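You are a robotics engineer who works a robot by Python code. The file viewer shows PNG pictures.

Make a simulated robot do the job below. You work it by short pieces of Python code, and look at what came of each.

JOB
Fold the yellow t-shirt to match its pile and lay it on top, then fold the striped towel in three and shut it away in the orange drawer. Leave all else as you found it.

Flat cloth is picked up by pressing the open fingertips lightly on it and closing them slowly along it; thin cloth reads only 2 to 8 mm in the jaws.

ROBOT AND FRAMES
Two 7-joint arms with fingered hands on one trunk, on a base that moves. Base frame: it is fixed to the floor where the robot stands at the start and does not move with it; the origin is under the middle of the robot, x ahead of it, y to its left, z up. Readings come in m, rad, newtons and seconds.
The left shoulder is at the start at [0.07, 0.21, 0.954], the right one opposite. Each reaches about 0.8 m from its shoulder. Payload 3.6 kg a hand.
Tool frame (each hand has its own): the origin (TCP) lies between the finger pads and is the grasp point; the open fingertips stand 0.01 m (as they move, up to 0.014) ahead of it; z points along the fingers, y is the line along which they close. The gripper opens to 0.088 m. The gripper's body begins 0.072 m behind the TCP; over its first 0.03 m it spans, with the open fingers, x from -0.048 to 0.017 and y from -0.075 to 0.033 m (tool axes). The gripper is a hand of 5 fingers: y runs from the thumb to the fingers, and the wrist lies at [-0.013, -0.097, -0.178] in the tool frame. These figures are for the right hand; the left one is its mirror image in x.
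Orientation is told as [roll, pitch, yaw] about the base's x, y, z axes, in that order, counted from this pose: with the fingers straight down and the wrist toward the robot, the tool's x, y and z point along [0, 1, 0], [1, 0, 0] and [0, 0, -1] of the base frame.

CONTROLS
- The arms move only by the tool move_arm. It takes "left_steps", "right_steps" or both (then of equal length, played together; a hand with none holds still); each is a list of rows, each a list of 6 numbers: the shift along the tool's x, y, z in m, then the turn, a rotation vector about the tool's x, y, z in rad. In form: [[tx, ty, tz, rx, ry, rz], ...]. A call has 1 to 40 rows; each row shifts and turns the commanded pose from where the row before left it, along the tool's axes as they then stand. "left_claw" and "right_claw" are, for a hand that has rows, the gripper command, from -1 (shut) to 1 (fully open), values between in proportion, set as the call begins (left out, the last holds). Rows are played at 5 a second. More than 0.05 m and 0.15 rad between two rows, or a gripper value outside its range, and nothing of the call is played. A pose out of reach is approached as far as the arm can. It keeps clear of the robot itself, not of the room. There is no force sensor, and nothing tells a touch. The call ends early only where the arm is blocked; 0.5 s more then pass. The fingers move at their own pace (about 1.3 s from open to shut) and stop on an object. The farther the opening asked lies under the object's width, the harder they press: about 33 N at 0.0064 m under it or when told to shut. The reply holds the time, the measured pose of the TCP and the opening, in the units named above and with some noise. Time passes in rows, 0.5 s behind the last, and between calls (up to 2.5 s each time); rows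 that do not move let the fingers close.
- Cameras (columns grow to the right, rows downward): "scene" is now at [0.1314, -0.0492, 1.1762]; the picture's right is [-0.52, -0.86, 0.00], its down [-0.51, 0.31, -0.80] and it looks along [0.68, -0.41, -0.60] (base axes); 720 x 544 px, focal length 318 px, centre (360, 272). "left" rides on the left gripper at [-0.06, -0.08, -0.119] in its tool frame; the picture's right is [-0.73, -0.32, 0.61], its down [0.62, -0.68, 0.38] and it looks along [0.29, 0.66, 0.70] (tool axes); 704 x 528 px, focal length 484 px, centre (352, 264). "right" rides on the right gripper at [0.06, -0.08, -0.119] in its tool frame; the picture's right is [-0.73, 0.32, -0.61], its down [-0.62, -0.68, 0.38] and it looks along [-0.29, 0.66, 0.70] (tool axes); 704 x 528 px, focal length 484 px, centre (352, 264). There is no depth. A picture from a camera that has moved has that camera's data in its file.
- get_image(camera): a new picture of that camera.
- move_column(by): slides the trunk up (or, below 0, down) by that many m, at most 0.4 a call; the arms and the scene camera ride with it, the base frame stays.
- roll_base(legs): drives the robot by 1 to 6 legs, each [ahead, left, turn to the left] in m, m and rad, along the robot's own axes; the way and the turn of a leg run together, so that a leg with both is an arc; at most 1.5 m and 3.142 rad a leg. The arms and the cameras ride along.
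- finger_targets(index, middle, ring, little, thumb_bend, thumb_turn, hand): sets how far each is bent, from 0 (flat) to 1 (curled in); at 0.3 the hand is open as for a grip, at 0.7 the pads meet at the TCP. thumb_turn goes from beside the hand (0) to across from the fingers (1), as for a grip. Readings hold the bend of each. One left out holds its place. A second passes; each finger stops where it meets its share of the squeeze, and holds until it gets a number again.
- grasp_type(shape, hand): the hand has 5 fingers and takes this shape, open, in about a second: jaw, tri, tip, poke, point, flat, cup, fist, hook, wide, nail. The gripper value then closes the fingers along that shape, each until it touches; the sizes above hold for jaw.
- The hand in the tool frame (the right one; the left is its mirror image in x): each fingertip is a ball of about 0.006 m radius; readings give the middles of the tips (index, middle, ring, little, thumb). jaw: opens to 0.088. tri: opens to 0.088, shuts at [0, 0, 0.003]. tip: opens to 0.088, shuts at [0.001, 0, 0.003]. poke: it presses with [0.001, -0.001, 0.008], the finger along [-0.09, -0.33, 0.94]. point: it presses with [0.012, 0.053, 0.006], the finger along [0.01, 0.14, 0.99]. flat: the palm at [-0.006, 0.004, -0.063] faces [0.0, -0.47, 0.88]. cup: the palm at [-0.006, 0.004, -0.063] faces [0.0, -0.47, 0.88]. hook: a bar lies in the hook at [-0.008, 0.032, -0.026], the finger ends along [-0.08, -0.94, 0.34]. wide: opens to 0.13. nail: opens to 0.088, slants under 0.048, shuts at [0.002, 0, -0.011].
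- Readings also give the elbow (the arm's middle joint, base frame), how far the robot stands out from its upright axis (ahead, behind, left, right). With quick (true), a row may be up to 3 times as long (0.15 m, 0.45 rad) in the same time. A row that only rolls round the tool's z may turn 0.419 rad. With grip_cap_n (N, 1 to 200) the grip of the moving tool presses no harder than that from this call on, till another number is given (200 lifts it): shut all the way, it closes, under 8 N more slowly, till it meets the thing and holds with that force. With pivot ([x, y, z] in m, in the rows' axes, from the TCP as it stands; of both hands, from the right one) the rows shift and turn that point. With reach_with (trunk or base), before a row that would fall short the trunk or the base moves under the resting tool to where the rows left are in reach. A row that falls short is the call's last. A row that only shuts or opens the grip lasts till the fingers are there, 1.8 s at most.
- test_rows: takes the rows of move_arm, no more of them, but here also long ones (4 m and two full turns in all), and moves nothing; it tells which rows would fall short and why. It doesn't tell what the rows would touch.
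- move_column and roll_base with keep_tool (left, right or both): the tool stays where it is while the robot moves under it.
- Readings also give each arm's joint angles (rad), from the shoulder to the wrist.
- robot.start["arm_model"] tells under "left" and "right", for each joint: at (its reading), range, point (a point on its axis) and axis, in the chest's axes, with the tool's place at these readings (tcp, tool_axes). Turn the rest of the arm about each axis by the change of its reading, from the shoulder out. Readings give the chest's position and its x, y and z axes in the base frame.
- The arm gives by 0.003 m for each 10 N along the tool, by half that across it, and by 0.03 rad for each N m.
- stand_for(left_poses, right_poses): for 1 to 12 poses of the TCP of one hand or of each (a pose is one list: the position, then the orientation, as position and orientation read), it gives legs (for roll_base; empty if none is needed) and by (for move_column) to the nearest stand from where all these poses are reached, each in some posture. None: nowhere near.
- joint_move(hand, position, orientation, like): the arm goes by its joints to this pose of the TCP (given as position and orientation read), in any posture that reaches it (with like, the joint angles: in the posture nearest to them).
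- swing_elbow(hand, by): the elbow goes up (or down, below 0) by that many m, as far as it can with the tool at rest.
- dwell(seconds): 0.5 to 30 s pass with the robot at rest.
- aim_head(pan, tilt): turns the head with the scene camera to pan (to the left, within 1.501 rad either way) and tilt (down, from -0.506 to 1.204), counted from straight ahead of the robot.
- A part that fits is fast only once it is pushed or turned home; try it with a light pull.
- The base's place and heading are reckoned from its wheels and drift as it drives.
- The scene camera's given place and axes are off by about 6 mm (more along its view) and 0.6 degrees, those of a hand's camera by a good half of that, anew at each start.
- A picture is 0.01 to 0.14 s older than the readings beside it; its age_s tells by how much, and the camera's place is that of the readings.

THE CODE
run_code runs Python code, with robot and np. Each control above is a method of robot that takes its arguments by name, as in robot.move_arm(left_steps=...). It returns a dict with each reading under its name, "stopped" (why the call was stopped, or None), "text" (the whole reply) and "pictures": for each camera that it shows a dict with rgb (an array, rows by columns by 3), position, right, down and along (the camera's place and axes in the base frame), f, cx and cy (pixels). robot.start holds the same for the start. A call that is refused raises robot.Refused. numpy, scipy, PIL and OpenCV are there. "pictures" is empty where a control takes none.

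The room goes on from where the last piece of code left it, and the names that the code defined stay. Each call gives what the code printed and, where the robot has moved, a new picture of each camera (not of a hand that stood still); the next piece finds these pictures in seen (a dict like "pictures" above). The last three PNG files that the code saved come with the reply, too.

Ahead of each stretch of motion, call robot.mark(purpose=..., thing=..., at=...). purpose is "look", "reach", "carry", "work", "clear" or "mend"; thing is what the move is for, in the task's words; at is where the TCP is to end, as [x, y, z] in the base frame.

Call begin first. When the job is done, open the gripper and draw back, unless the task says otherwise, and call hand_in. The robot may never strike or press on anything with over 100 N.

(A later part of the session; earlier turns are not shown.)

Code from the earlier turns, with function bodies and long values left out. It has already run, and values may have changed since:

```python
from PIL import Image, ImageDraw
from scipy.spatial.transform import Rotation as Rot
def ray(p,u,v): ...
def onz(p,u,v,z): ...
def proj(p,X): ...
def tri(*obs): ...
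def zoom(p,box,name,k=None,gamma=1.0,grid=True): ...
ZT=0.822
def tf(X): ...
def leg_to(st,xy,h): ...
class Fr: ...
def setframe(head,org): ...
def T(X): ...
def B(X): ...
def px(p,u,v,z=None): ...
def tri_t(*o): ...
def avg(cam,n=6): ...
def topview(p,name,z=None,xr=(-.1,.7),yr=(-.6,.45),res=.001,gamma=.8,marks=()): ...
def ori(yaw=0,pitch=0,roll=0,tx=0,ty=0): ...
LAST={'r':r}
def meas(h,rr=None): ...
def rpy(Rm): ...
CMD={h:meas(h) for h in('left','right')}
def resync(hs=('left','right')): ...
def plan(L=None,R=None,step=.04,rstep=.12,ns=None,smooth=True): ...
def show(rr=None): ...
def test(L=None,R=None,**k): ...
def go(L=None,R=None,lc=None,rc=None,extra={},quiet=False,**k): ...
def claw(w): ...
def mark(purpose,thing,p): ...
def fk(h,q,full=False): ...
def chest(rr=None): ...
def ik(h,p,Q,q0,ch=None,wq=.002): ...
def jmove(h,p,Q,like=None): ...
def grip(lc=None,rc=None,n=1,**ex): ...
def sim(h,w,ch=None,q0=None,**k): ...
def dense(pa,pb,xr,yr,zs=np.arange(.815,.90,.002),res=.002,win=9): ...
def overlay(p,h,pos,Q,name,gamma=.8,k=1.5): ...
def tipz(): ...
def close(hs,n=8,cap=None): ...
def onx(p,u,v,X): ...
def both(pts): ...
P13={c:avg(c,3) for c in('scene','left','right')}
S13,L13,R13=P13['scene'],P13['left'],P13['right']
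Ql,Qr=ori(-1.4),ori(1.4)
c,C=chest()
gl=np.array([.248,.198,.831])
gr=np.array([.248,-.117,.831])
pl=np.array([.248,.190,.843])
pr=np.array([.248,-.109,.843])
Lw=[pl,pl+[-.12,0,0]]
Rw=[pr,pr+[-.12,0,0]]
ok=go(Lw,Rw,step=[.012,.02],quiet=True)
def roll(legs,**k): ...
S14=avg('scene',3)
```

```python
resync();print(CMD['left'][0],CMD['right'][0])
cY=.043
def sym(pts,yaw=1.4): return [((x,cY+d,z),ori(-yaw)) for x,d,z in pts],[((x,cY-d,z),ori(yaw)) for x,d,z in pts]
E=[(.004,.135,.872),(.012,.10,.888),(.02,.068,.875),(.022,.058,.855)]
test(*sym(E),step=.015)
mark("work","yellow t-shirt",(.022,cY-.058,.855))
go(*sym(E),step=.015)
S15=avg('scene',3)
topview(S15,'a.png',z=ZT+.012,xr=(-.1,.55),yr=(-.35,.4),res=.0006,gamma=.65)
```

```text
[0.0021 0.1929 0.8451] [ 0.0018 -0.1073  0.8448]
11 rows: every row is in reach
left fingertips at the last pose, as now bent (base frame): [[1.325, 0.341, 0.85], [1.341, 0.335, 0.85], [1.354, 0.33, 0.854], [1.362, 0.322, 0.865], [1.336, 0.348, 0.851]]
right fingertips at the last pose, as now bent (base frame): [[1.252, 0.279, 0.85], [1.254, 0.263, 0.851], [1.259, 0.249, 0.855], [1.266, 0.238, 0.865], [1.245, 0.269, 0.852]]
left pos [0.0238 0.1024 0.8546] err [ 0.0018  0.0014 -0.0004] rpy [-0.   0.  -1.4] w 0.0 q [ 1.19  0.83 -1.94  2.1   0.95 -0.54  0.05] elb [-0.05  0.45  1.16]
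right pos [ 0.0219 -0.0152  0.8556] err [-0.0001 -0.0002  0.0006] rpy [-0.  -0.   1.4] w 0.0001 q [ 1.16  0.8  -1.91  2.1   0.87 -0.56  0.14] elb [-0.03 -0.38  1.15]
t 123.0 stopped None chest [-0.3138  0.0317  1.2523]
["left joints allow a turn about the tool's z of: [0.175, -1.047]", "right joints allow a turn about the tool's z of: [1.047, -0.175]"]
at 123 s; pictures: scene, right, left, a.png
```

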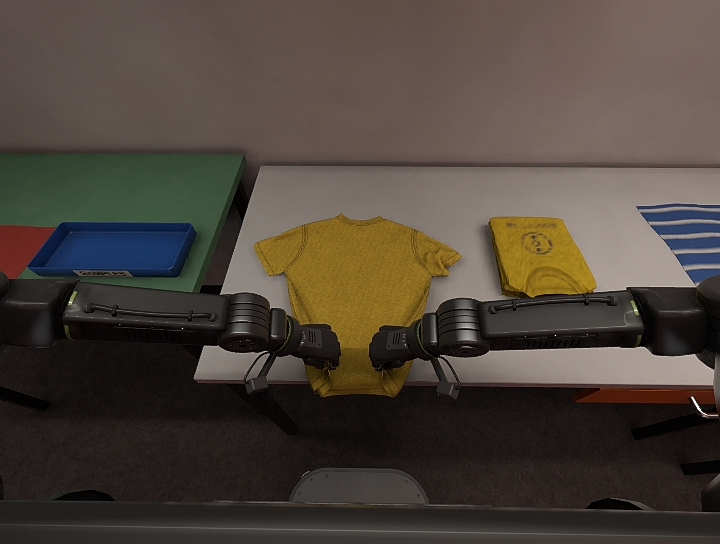

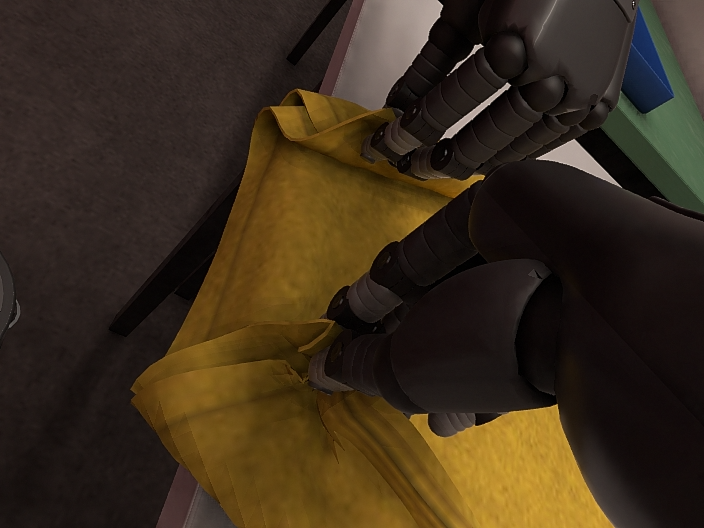

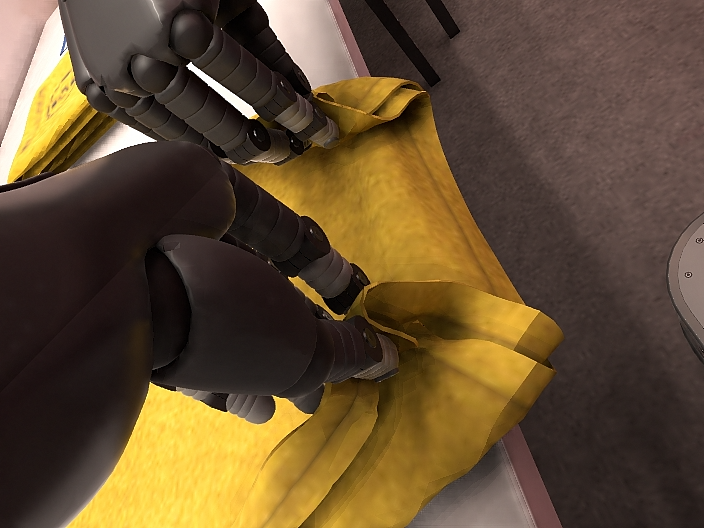

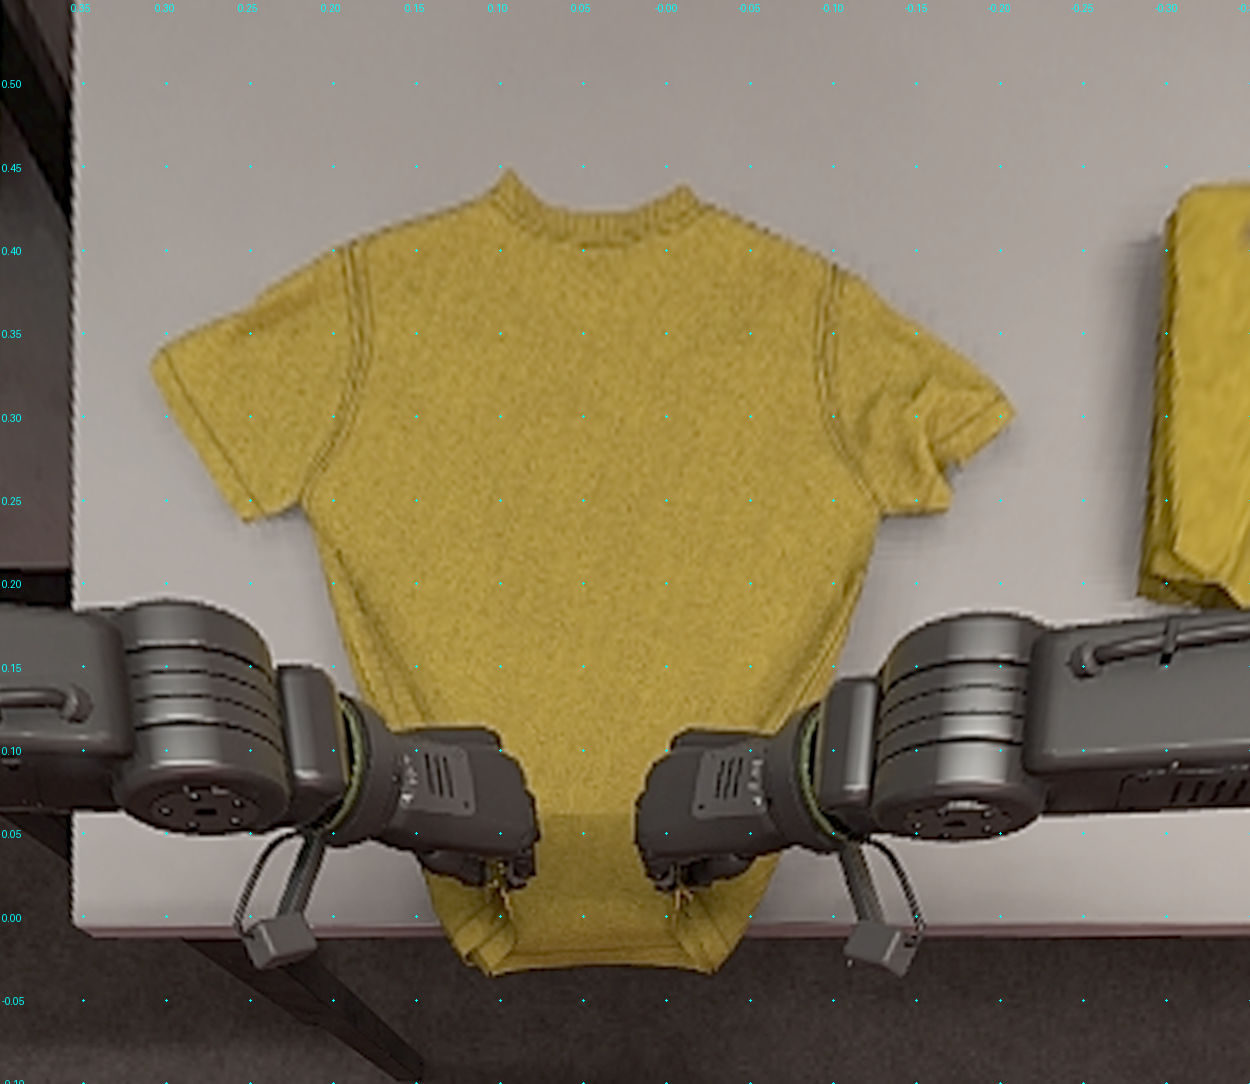

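```python
mark("clear","yellow t-shirt",(.05,-.05,.92))
grip(lc=claw(.028),rc=claw(.028),n=3)
Lw=[((.025,cY+.062,.90),ori(-1.4)),((.15,.2,.95),ori(-1.2)),((.28,.29,.93),ori(-1.0))]
Rw=[((.025,cY-.062,.90),ori(1.4)),((.15,-.115,.95),ori(1.2)),((.27,-.19,.93),ori(1.0))]
test(Lw,Rw)
mark("reach","yellow t-shirt",Rw[-1][0])
go(Lw,Rw,step=[.015,.04,.04])
P16={c:avg(c,3) for c in('scene','left','right')}
topview(P16['scene'],'a.png',z=ZT+.012,xr=(-.1,.55),yr=(-.35,.4),res=.0006,gamma=.65)
```

```text
left pos [0.024  0.1024 0.8548] err [ 0.002   0.0014 -0.0002] rpy [-0.   0.  -1.4] w 0.0295 q [ 1.19  0.84 -1.94  2.1   0.95 -0.53  0.05] elb [-0.05  0.45  1.16]
right pos [ 0.022  -0.0155  0.8561] err [ 0.     -0.0005  0.0011] rpy [-0.  -0.   1.4] w 0.0286 q [ 1.16  0.8  -1.91  2.11  0.87 -0.56  0.14] elb [-0.03 -0.38  1.15]
t 124.5 stopped None chest [-0.3138  0.0317  1.2523]
["left joints allow a turn about the tool's z of: [0.175, -1.047]", "right joints allow a turn about the tool's z of: [1.047, -0.175]"]
11 rows: every row is in reach
left fingertips at the last pose, as now bent (base frame): [[1.636, 0.251, 0.926], [1.649, 0.247, 0.926], [1.662, 0.243, 0.929], [1.674, 0.237, 0.939], [1.652, 0.289, 0.926]]
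right fingertips at the last pose, as now bent (base frame): [[1.293, -0.025, 0.927], [1.295, -0.039, 0.927], [1.297, -0.053, 0.93], [1.301, -0.066, 0.941], [1.253, -0.036, 0.928]]
left pos [0.2804 0.289  0.9295] err [ 0.0004 -0.001  -0.0005] rpy [ 0.    0.   -1.01] w 0.0291 q [ 1.37  0.83 -1.72  1.22  2.07 -0.77 -0.92] elb [-0.03  0.45  1.2 ]
right pos [ 0.2727 -0.1901  0.9299] err [ 0.0027 -0.0001 -0.0001] rpy [ 0. -0.  1.] w 0.0286 q [ 1.39  0.86 -1.74  1.35  1.98 -0.7  -0.76] elb [-0.02 -0.39  1.21]
t 128.4 stopped None chest [-0.3135  0.0316  1.2522]
["left joints allow a turn about the tool's z of: [0.698, -0.349]", "right joints allow a turn about the tool's z of: [0.175, -0.873]"]
at 128 s; pictures: scene, right, left, a.png
```

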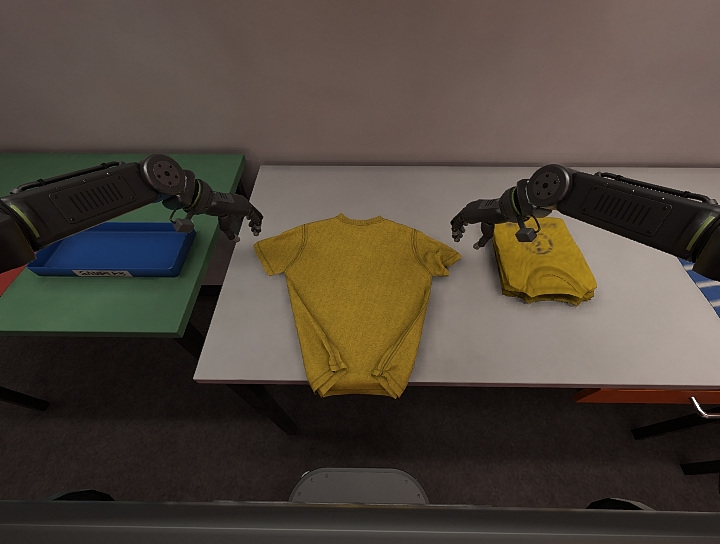

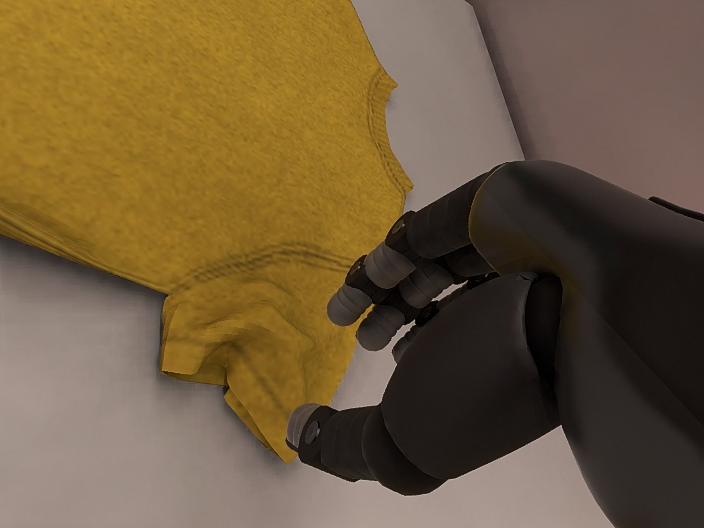

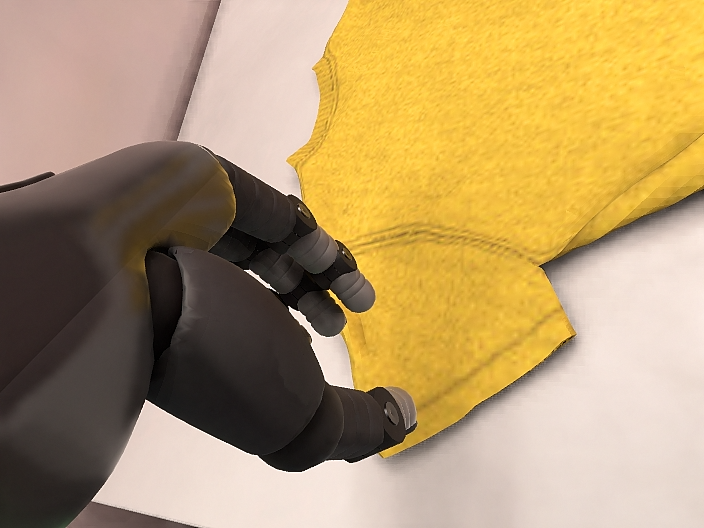

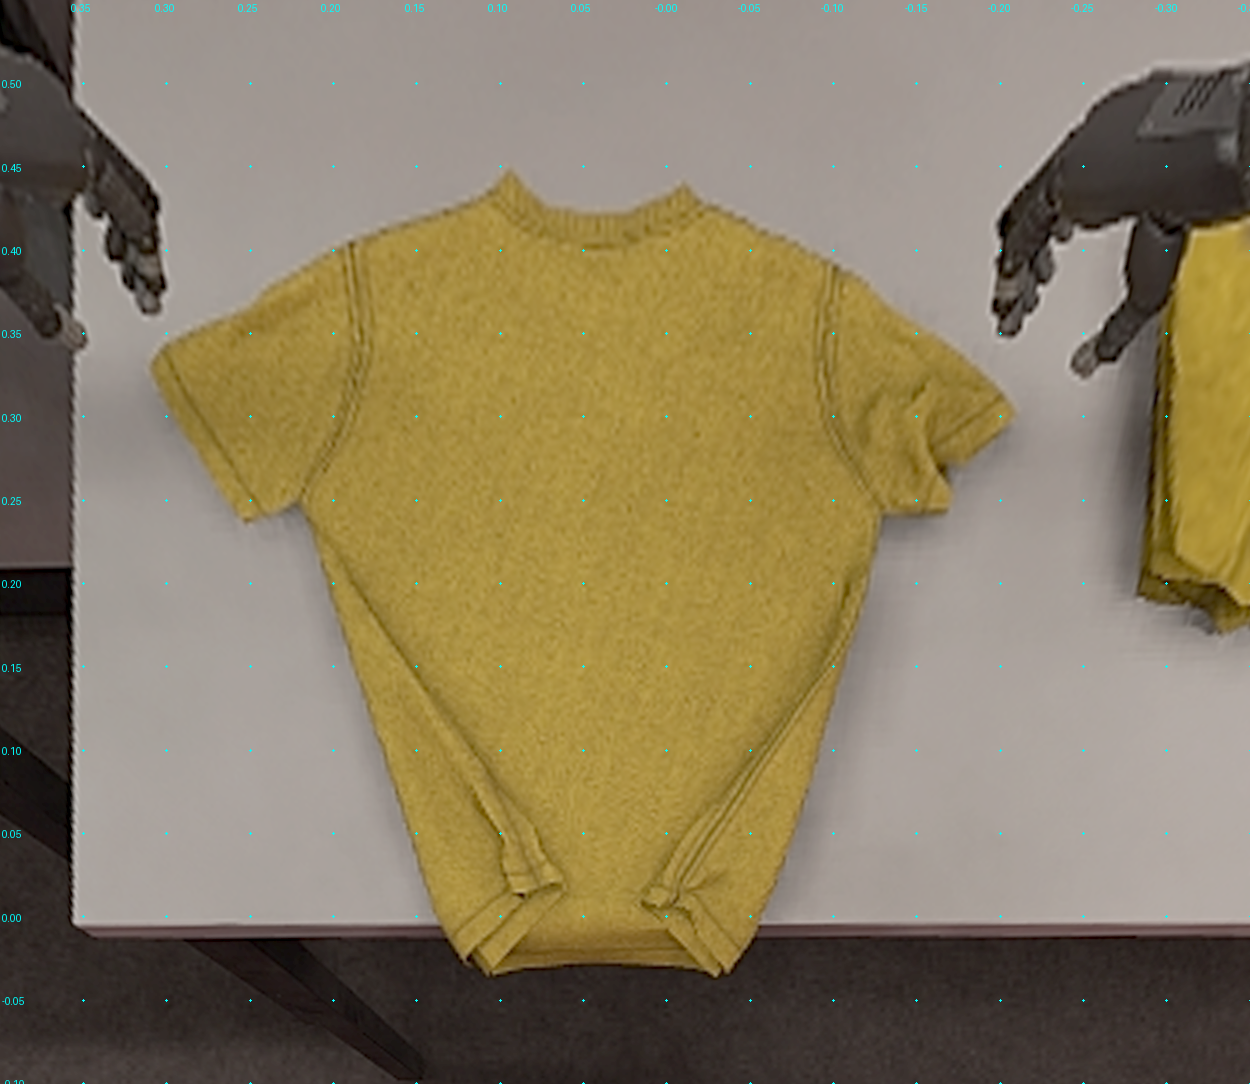

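```python
L16,R16=P16['left'],P16['right']
print(px(L16,384,458,ZT+.005),px(L16,576,335,ZT+.005),px(R16,290,463,ZT+.005),px(R16,161,371,ZT+.005))
def lean(Q,a): return Rot.from_euler('y',-a).as_matrix()@Q
gl=np.array([.322,.283,.831]);gr=np.array([.298,-.187,.831]);Ql,Qr=ori(-1.05),ori(.9)
FL=[((.326,.25,.885),lean(ori(-1.1),.1)),((.326,.16,.945),lean(ori(-1.35),.3)),((.326,.07,.915),lean(ori(-1.6),.45)),((.326,.02,.857),lean(ori(-1.7),.5))]
FR=[((.308,-.16,.885),lean(ori(1.),.1)),((.312,-.075,.945),lean(ori(1.3),.3)),((.314,.015,.92),lean(ori(1.6),.45)),((.314,.066,.865),lean(ori(1.7),.5))]
test(L=[(gl,Ql)]+FL);test(R=[(gr,Qr)]+FR)
overlay(L16,'left',gl,Ql,'a.png');overlay(R16,'right',gr,Qr,'b.png')
```

```text
[0.339  0.3145 0.827 ] [0.2425 0.2564 0.827 ] [ 0.3148 -0.2164  0.827 ] [ 0.2508 -0.1722  0.827 ]
15 rows: every row is in reach
left fingertips at the last pose, as now bent (base frame): [[1.452, 0.051, 0.85], [1.458, 0.041, 0.856], [1.464, 0.031, 0.866], [1.465, 0.024, 0.88], [1.487, 0.069, 0.855]]
15 rows: every row is in reach
right fingertips at the last pose, as now bent (base frame): [[1.51, 0.115, 0.859], [1.519, 0.107, 0.865], [1.527, 0.1, 0.875], [1.534, 0.098, 0.89], [1.484, 0.083, 0.864]]
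at 128 s; pictures: scene, a.png, b.png
```

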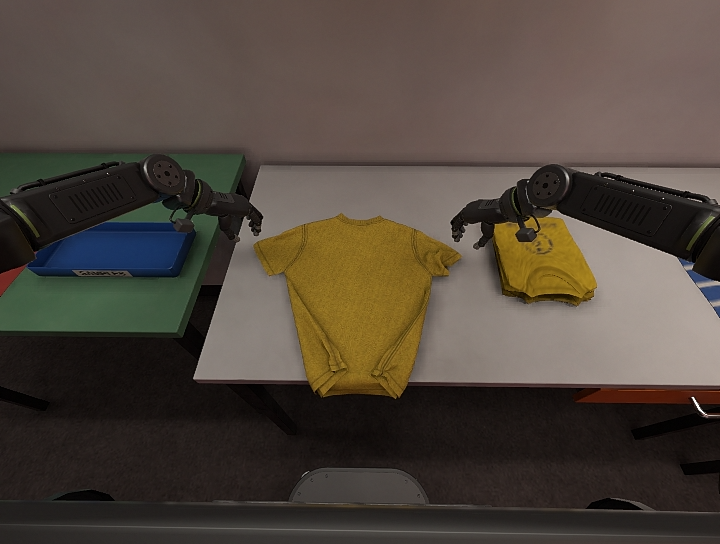

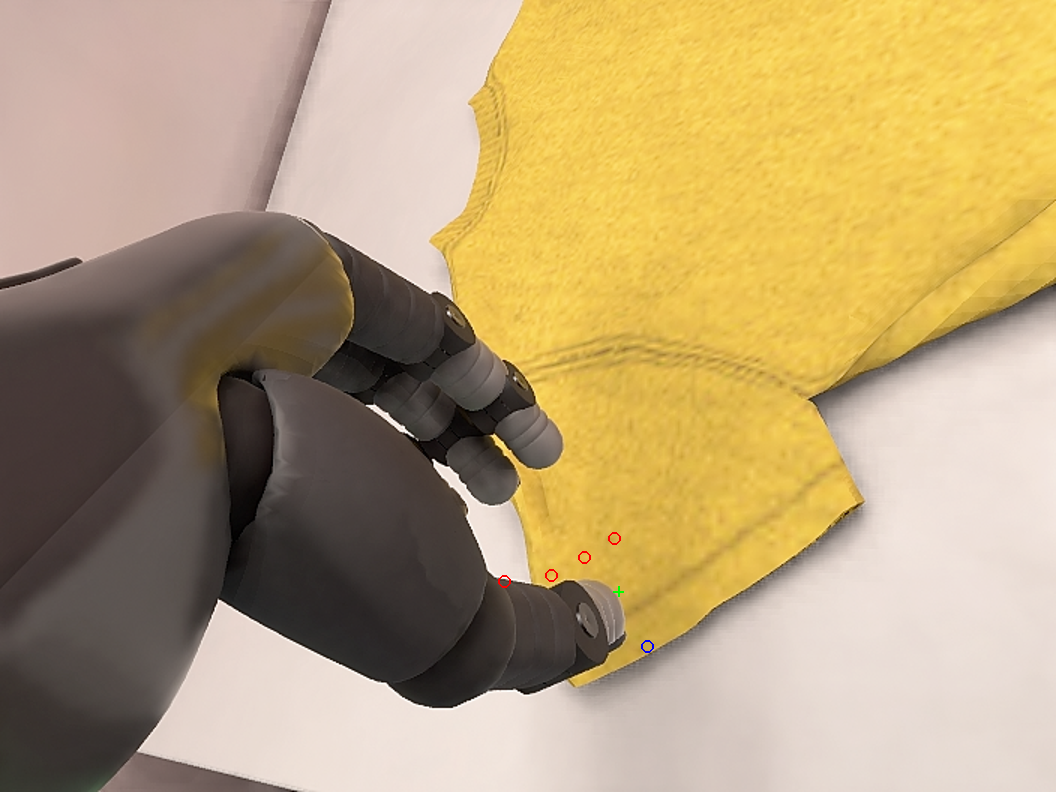

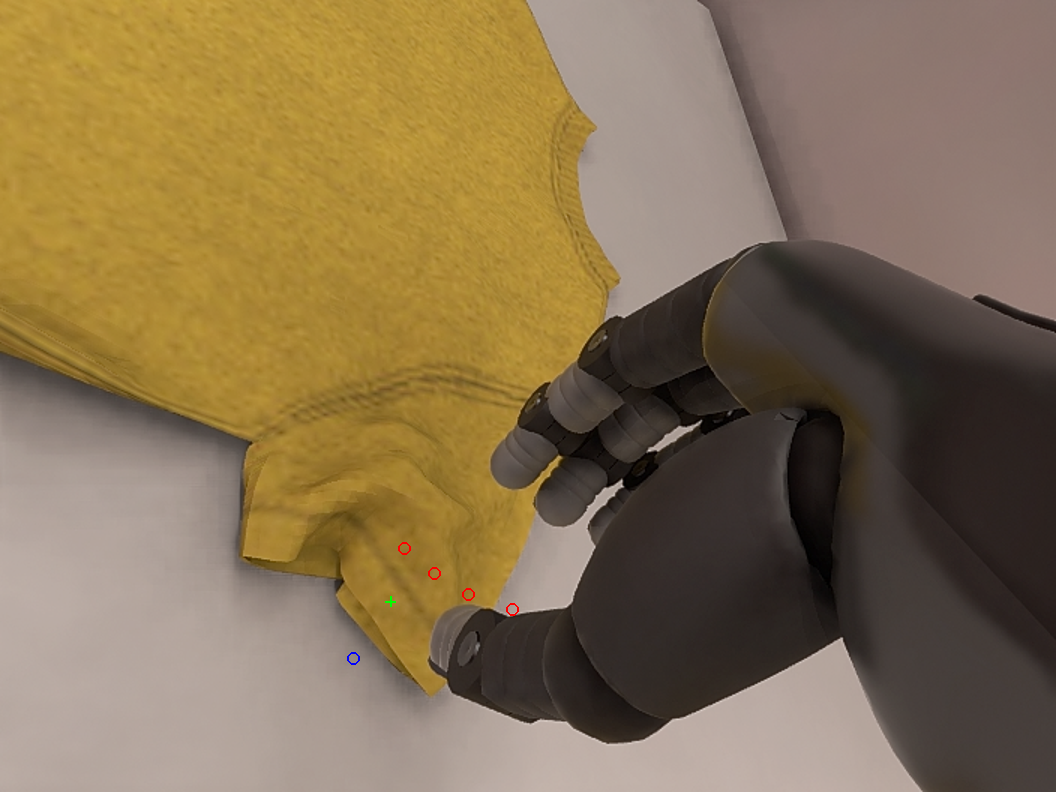

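```python
gl=np.array([.3285,.289,.831]);gr=np.array([.311,-.191,.831])
mark("reach","yellow t-shirt",gr)
go([(gl+[0,0,.035],Ql),gl],[(gr+[0,0,.035],Qr),gr],step=[.03,.015],lc=claw(.045),rc=claw(.045),quiet=True);tipz()
go([gl+Ql[:,1]*.006-[0,0,.001],None],[gr+Qr[:,1]*.006-[0,0,.001],None],lc=-1,rc=-1,ns=[4,3]);tipz()
```

```text
left pos [0.3311 0.2862 0.8472] err [ 0.0026 -0.0028  0.0162] rpy [ 0.    0.01 -1.05] w 0.0438 q [ 1.17  0.33 -1.5   0.24  2.24 -1.02 -1.49] elb [0.02 0.32 1.14]
right pos [ 0.3131 -0.1904  0.8393] err [0.0021 0.0006 0.0083] rpy [ 0.  -0.   0.9] w 0.0435 q [ 1.16  0.62 -1.63  0.9   2.06 -0.65 -0.96] elb [ 0.   -0.33  1.15]
t 130.7 stopped None chest [-0.3131  0.0316  1.2528]
['left hand out of reach, approached as far as the arm can: row 5 (row 5: the arm is stretched; short by 0.01 m and 0.0 rad)', "left joints allow a turn about the tool's z of: [0.0, 0.0]", "right joints allow a turn about the tool's z of: [0.175, -0.349]"]
!! ended early
left tip bottoms [0.8378 0.8385 0.8414 0.8516 0.8383] bend [0.5, 0.5, 0.5, 0.5, 0.51, 1.0]
right tip bottoms [0.8293 0.8301 0.8335 0.8429 0.8316] bend [0.5, 0.5, 0.5, 0.5, 0.52, 1.0]
left pos [0.3298 0.2885 0.8457] err [-0.0017  0.0047  0.0157] rpy [-0.    0.   -1.05] w 0.0308 q [ 1.16  0.33 -1.49  0.24  2.24 -1.02 -1.5 ] elb [0.03 0.32 1.14]
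right pos [ 0.3139 -0.1892  0.8365] err [-0.0008 -0.0029  0.0065] rpy [ 0.  -0.   0.9] w 0.0296 q [ 1.15  0.61 -1.62  0.88  2.07 -0.65 -0.97] elb [ 0.   -0.33  1.14]
t 131.5 stopped None chest [-0.3131  0.0316  1.2528]
['left hand out of reach, approached as far as the arm can: row 1 (row 1: the arm is stretched; short by 0.004 m and 0.0 rad)', "left joints allow a turn about the tool's z of: [0.0, 0.0]", "right joints allow a turn about the tool's z of: [0.175, -0.349]"]
!! ended early
left tip bottoms [0.8365 0.8367 0.8398 0.8493 0.8372] bend [0.57, 0.57, 0.57, 0.58, 0.54, 1.0]
right tip bottoms [0.8274 0.8282 0.8305 0.8402 0.8291] bend [0.57, 0.57, 0.58, 0.59, 0.57, 1.0]
at 132 s; pictures: scene, right, left
```

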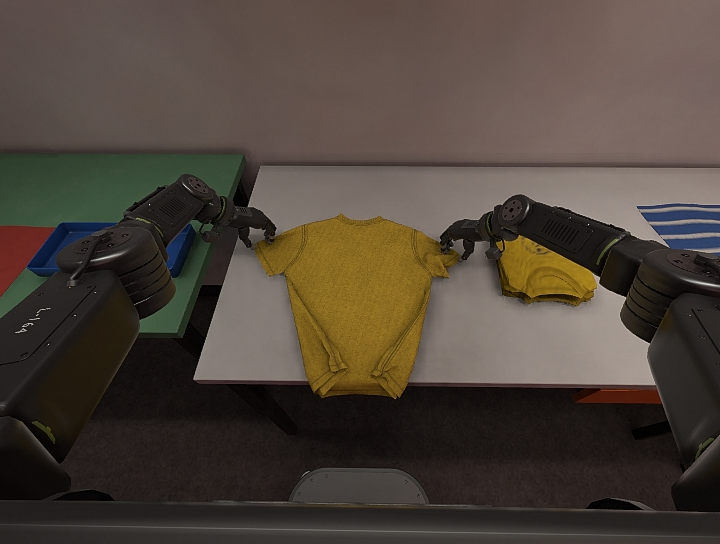

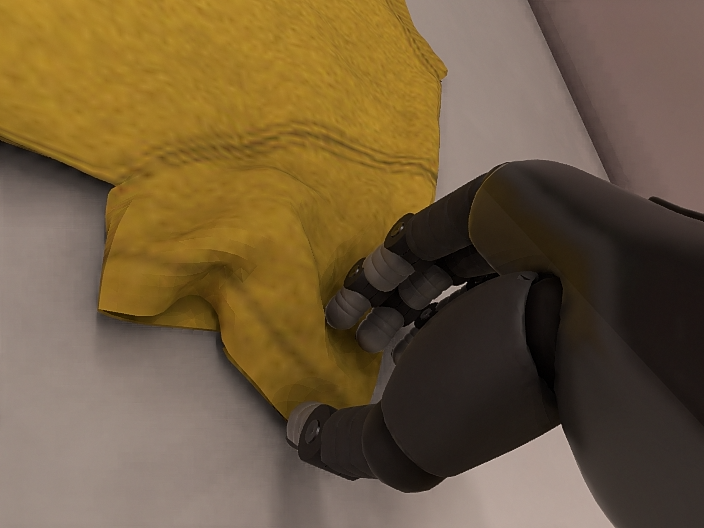

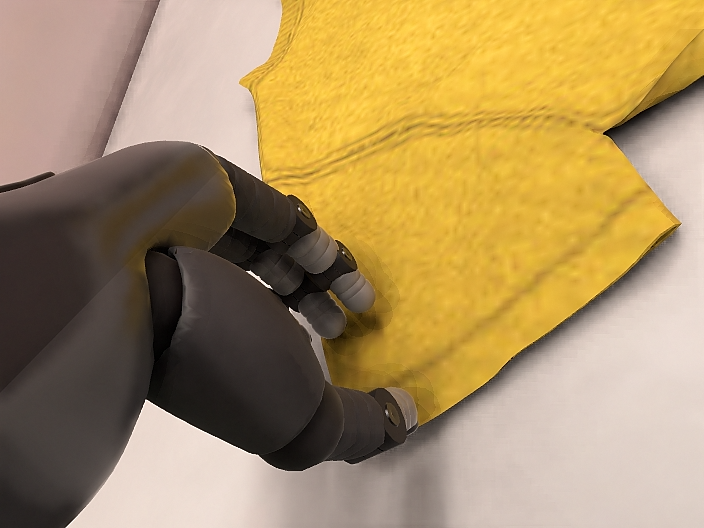

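```python
_go=go
def go(*a,**k):
    if not _go(*a,**k): raise RuntimeError('move ended early')
    return True
rr=robot.get_image(camera='right');Image.fromarray(rr['pictures']['right']['rgb']).save('a.png')
rr=robot.get_image(camera='left');Image.fromarray(rr['pictures']['left']['rgb']).save('b.png');print(rr['text'])
```

```text
taken
at 133 s; pictures: a.png, b.png
```

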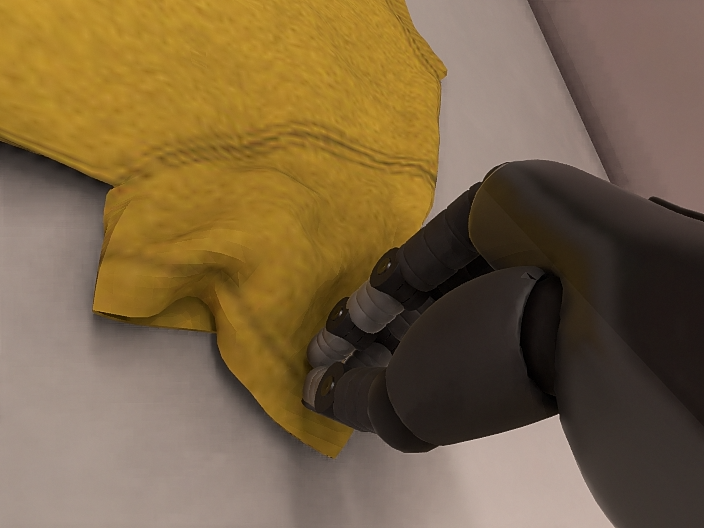

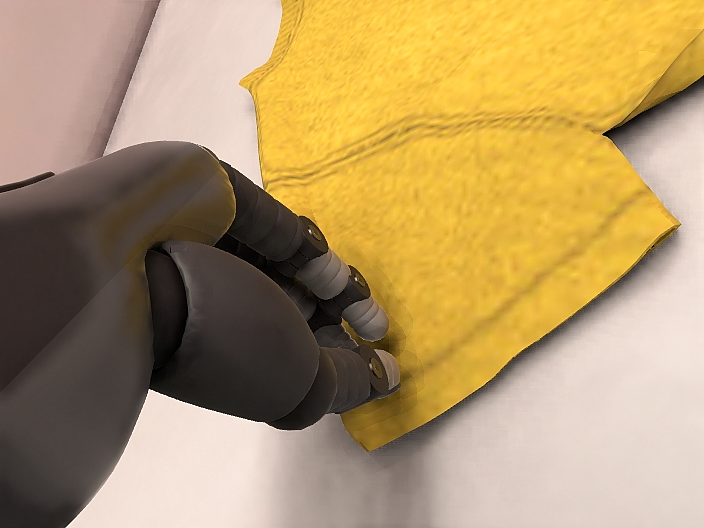

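```python
mark("mend","yellow t-shirt",gr)
LAST['r']=robot.move_column(by=-0.07,keep_tool='both');resync();show()
go([gl+[0,0,.017],None],[gr+[0,0,.015],None],lc=claw(.045),rc=claw(.045),ns=[2,1],quiet=True)
go([gl],[gr],ns=[2]);tipz()
go([gl+Ql[:,1]*.006-[0,0,.001],None],[gr+Qr[:,1]*.006-[0,0,.001],None],lc=-1,rc=-1,ns=[4,3]);tipz()
```

```text
left pos [0.3286 0.2875 0.8464] err [0. 0. 0.] rpy [-0.01 -0.   -1.05] w 0.0 q [ 1.31  0.6  -1.62  0.77  2.18 -0.93 -1.18] elb [0.01 0.39 1.11]
right pos [ 0.3139 -0.1885  0.8369] err [0. 0. 0.] rpy [ 0.  -0.   0.9] w 0.0 q [ 1.34  0.72 -1.73  1.1   2.02 -0.67 -0.78] elb [-0.   -0.35  1.12]
t 134.4 stopped None chest [-0.3123  0.0317  1.1829]
left pos [0.3286 0.2876 0.8314] err [ 0.0001 -0.0014  0.0004] rpy [-0.01 -0.   -1.05] w 0.0435 q [ 1.27  0.58 -1.6   0.72  2.18 -0.93 -1.22] elb [0.01 0.39 1.1 ]
right pos [ 0.3098 -0.1919  0.8321] err [-0.0012 -0.0009  0.0011] rpy [ 0.  -0.   0.9] w 0.0156 q [ 1.32  0.73 -1.72  1.11  2.01 -0.67 -0.78] elb [-0.   -0.36  1.12]
t 136.8 stopped None chest [-0.3125  0.0316  1.1829]
["left joints allow a turn about the tool's z of: [0.175, -0.524]", "right joints allow a turn about the tool's z of: [0.175, -0.524]"]
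left tip bottoms [0.8211 0.8222 0.824  0.8359 0.8226] bend [0.49, 0.5, 0.5, 0.49, 0.5, 1.0]
right tip bottoms [0.8298 0.8332 0.8254 0.8361 0.8313] bend [0.75, 0.75, 0.5, 0.49, 0.82, 1.0]
left pos [0.3301 0.2831 0.8315] err [-0.0014 -0.0007  0.0015] rpy [-0.01 -0.   -1.05] w 0.0 q [ 1.27  0.55 -1.59  0.69  2.18 -0.94 -1.22] elb [0.01 0.38 1.1 ]
right pos [ 0.3151 -0.1858  0.8309] err [0.0003 0.0005 0.0009] rpy [ 0.  -0.   0.9] w 0.0001 q [ 1.31  0.7  -1.71  1.08  2.02 -0.67 -0.79] elb [-0.   -0.35  1.11]
t 139.5 stopped None chest [-0.3145  0.0315  1.1828]
["left joints allow a turn about the tool's z of: [0.175, -0.524]", "right joints allow a turn about the tool's z of: [0.175, -0.524]"]
left tip bottoms [0.8216 0.8221 0.8257 0.8348 0.8211] bend [0.68, 0.72, 0.72, 0.72, 0.7, 1.0]
right tip bottoms [0.824  0.8271 0.8247 0.8341 0.8305] bend [0.72, 0.75, 0.72, 0.72, 0.7, 1.0]
at 140 s; pictures: scene, right, left
```

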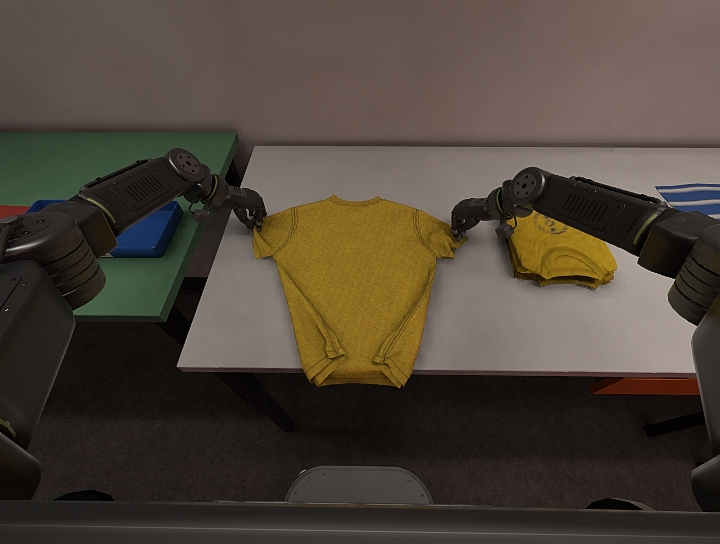

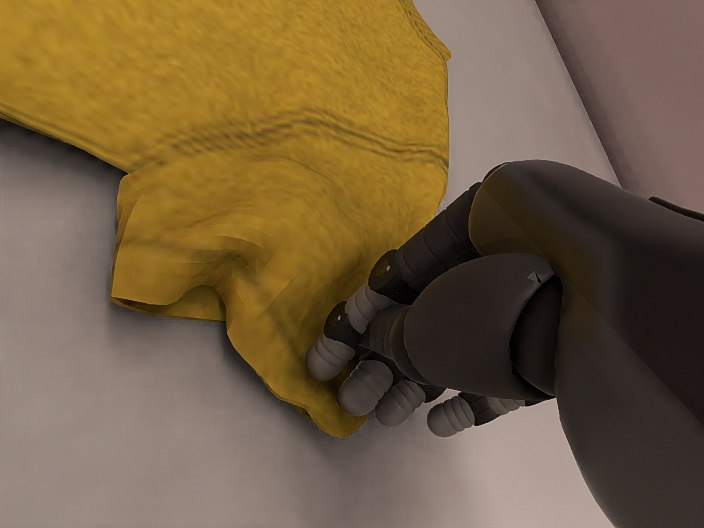

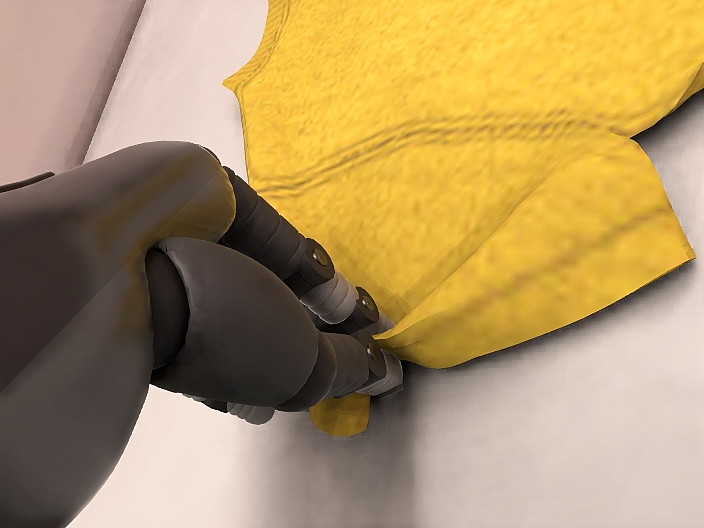

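```python
print(LAST['r']['right_fingertips'],LAST['r']['right_bend'])
mark("mend","yellow t-shirt",gr+[0,0,.04])
go(R=[gr+[0,0,.04]],ns=[2],quiet=True)
LAST['r']=robot.finger_targets(hand='right',index=.3,middle=.3,ring=.4,little=.4)
print(LAST['r']['right_fingertips'],LAST['r']['right_bend'])
Image.fromarray(robot.get_image(camera='right')['pictures']['right']['rgb']).save('a.png')
```

```text
[[0.0054, -0.0021, 0.0009], [-0.0088, -0.0048, -0.0022], [-0.0229, -0.0012, 0.0001], [-0.0356, 0.0001, -0.0093], [-0.0022, 0.0159, -0.0056]] [0.72, 0.75, 0.72, 0.72, 0.7, 1.0]
[[0.006, 0.0142, 0.0055], [-0.0094, -0.0025, -0.0006], [-0.0235, 0.0408, 0.0001], [-0.0353, 0.0375, -0.011], [-0.0005, 0.0146, -0.0053]] [0.59, 0.74, 0.4, 0.43, 0.73, 1.0]
at 142 s; pictures: scene, right, a.png
```

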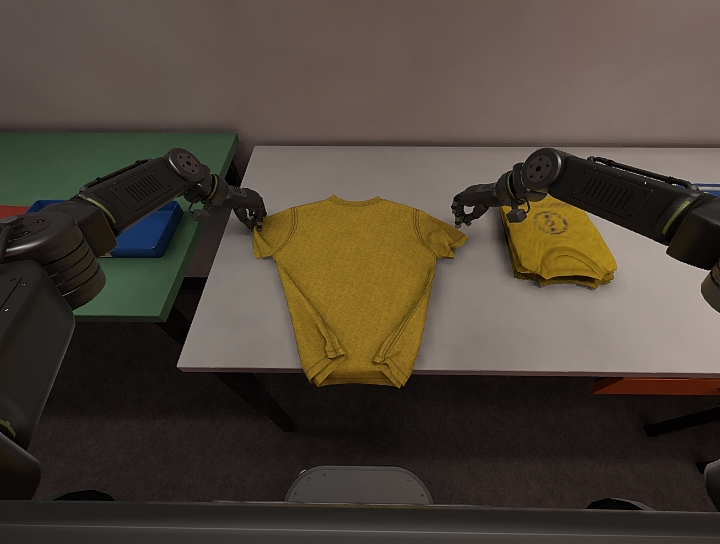

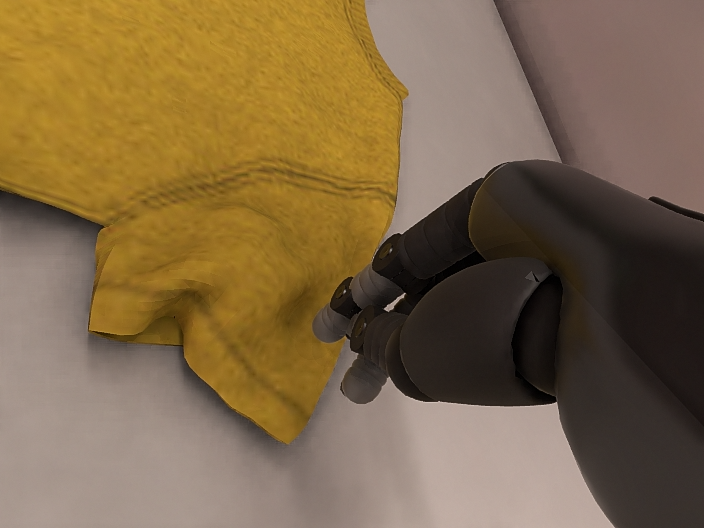

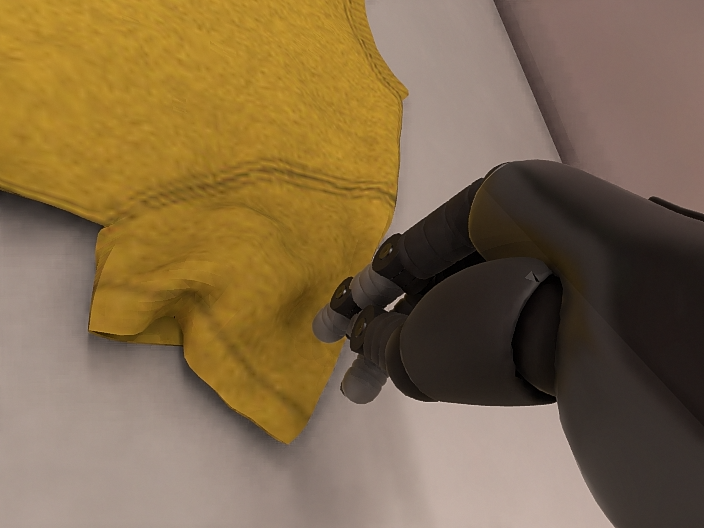

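```python
def ft(h,**k):
    LAST['r']=robot.finger_targets(hand=h,**k);print(k,LAST['r'][h+'_fingertips'],LAST['r'][h+'_bend'],LAST['r']['stopped'])
ft('right',thumb_bend=.92,index=.3,middle=.7)
ft('right',middle=.3,index=.3)
```

```text
{'thumb_bend': 0.92, 'index': 0.3, 'middle': 0.7} [[0.0055, 0.0465, 0.0031], [-0.0086, 0.0053, 0.003], [-0.0235, 0.0408, 0.0001], [-0.0355, 0.0381, -0.0105], [0.0071, 0.0247, -0.0174]] [0.32, 0.7, 0.4, 0.42, 1.0, 0.8] None
{'middle': 0.3, 'index': 0.3} [[0.0055, 0.0465, 0.0031], [-0.009, 0.05, 0.003], [-0.0235, 0.0408, 0.0001], [-0.0359, 0.0392, -0.0121], [0.0054, 0.0222, -0.0172]] [0.32, 0.3, 0.4, 0.41, 1.0, 0.8] None
at 145 s; pictures: scene, right
```

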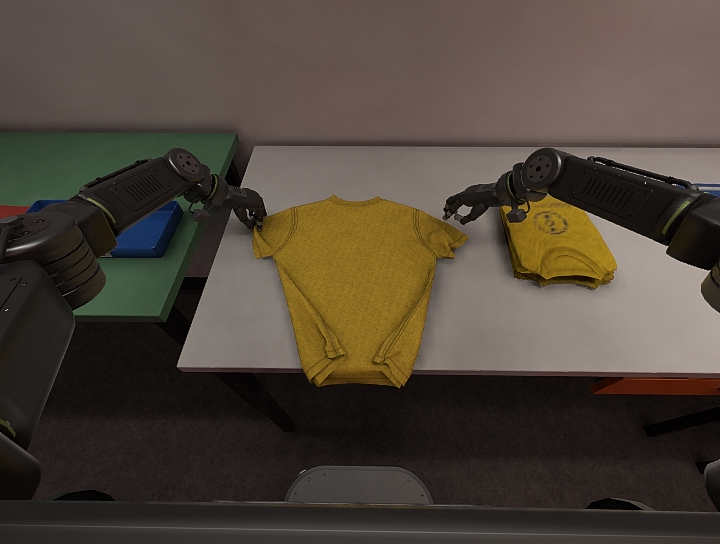

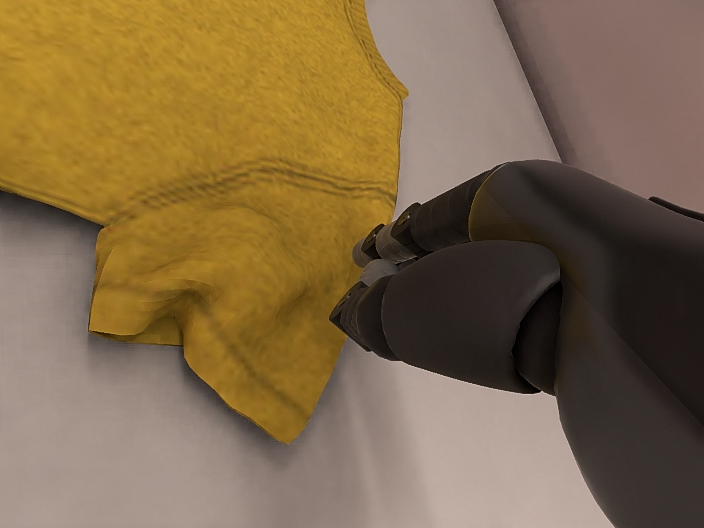

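```python
ft('right',thumb_bend=.3,thumb_turn=.97)
FL=[((.332,.255,.885),lean(ori(-1.1),.1)),((.332,.165,.945),lean(ori(-1.35),.3)),((.332,.07,.915),lean(ori(-1.6),.45)),((.332,.018,.857),lean(ori(-1.7),.5))]
test(L=FL)
mark("work","yellow t-shirt",FL[-1][0])
go(L=FL,R=[None]*4,rc=claw(.045),step=.02)
print(LAST['r']['right_fingertips'])
S17=avg('scene',3)
topview(S17,'a.png',z=ZT+.012,xr=(-.1,.55),yr=(-.35,.4),res=.0006,gamma=.65)
```

```text
{'thumb_bend': 0.3, 'thumb_turn': 0.97} [[0.005, 0.048, 0.0037], [-0.009, 0.05, 0.003], [-0.0235, 0.0408, 0.0001], [-0.0359, 0.0392, -0.0121], [0.0053, -0.0455, 0.0027]] [0.31, 0.3, 0.4, 0.41, 0.35, 0.94] None
10 rows: every row is in reach
left fingertips at the last pose, as now bent (base frame): [[1.466, 0.056, 0.85], [1.476, 0.047, 0.859], [1.482, 0.038, 0.868], [1.484, 0.032, 0.883], [1.477, 0.058, 0.853]]
left pos [0.3316 0.0157 0.856 ] err [-0.0004 -0.0023 -0.001 ] rpy [ 0.5   0.07 -1.68] w 0.0 q [ 1.35  0.23 -1.71  1.    1.84 -0.6  -1.3 ] elb [0.04 0.29 1.11]
right pos [ 0.3106 -0.1913  0.8696] err [-0.0004 -0.0003 -0.0014] rpy [ 0.  -0.   0.9] w 0.0438 q [ 1.39  0.77 -1.71  1.19  1.97 -0.72 -0.7 ] elb [-0.01 -0.37  1.14]
t 150.3 stopped None chest [-0.3146  0.0312  1.1833]
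["left joints allow a turn about the tool's z of: [0.524, -0.175]", "right joints allow a turn about the tool's z of: [0.175, -0.698]"]
[[0.0047, 0.0283, 0.0025], [-0.0089, 0.0288, 0.0027], [-0.0231, 0.0288, 0.0001], [-0.0361, 0.0317, -0.0103], [-0.0001, -0.0294, 0.0026]]
at 151 s; pictures: scene, right, left, a.png
```

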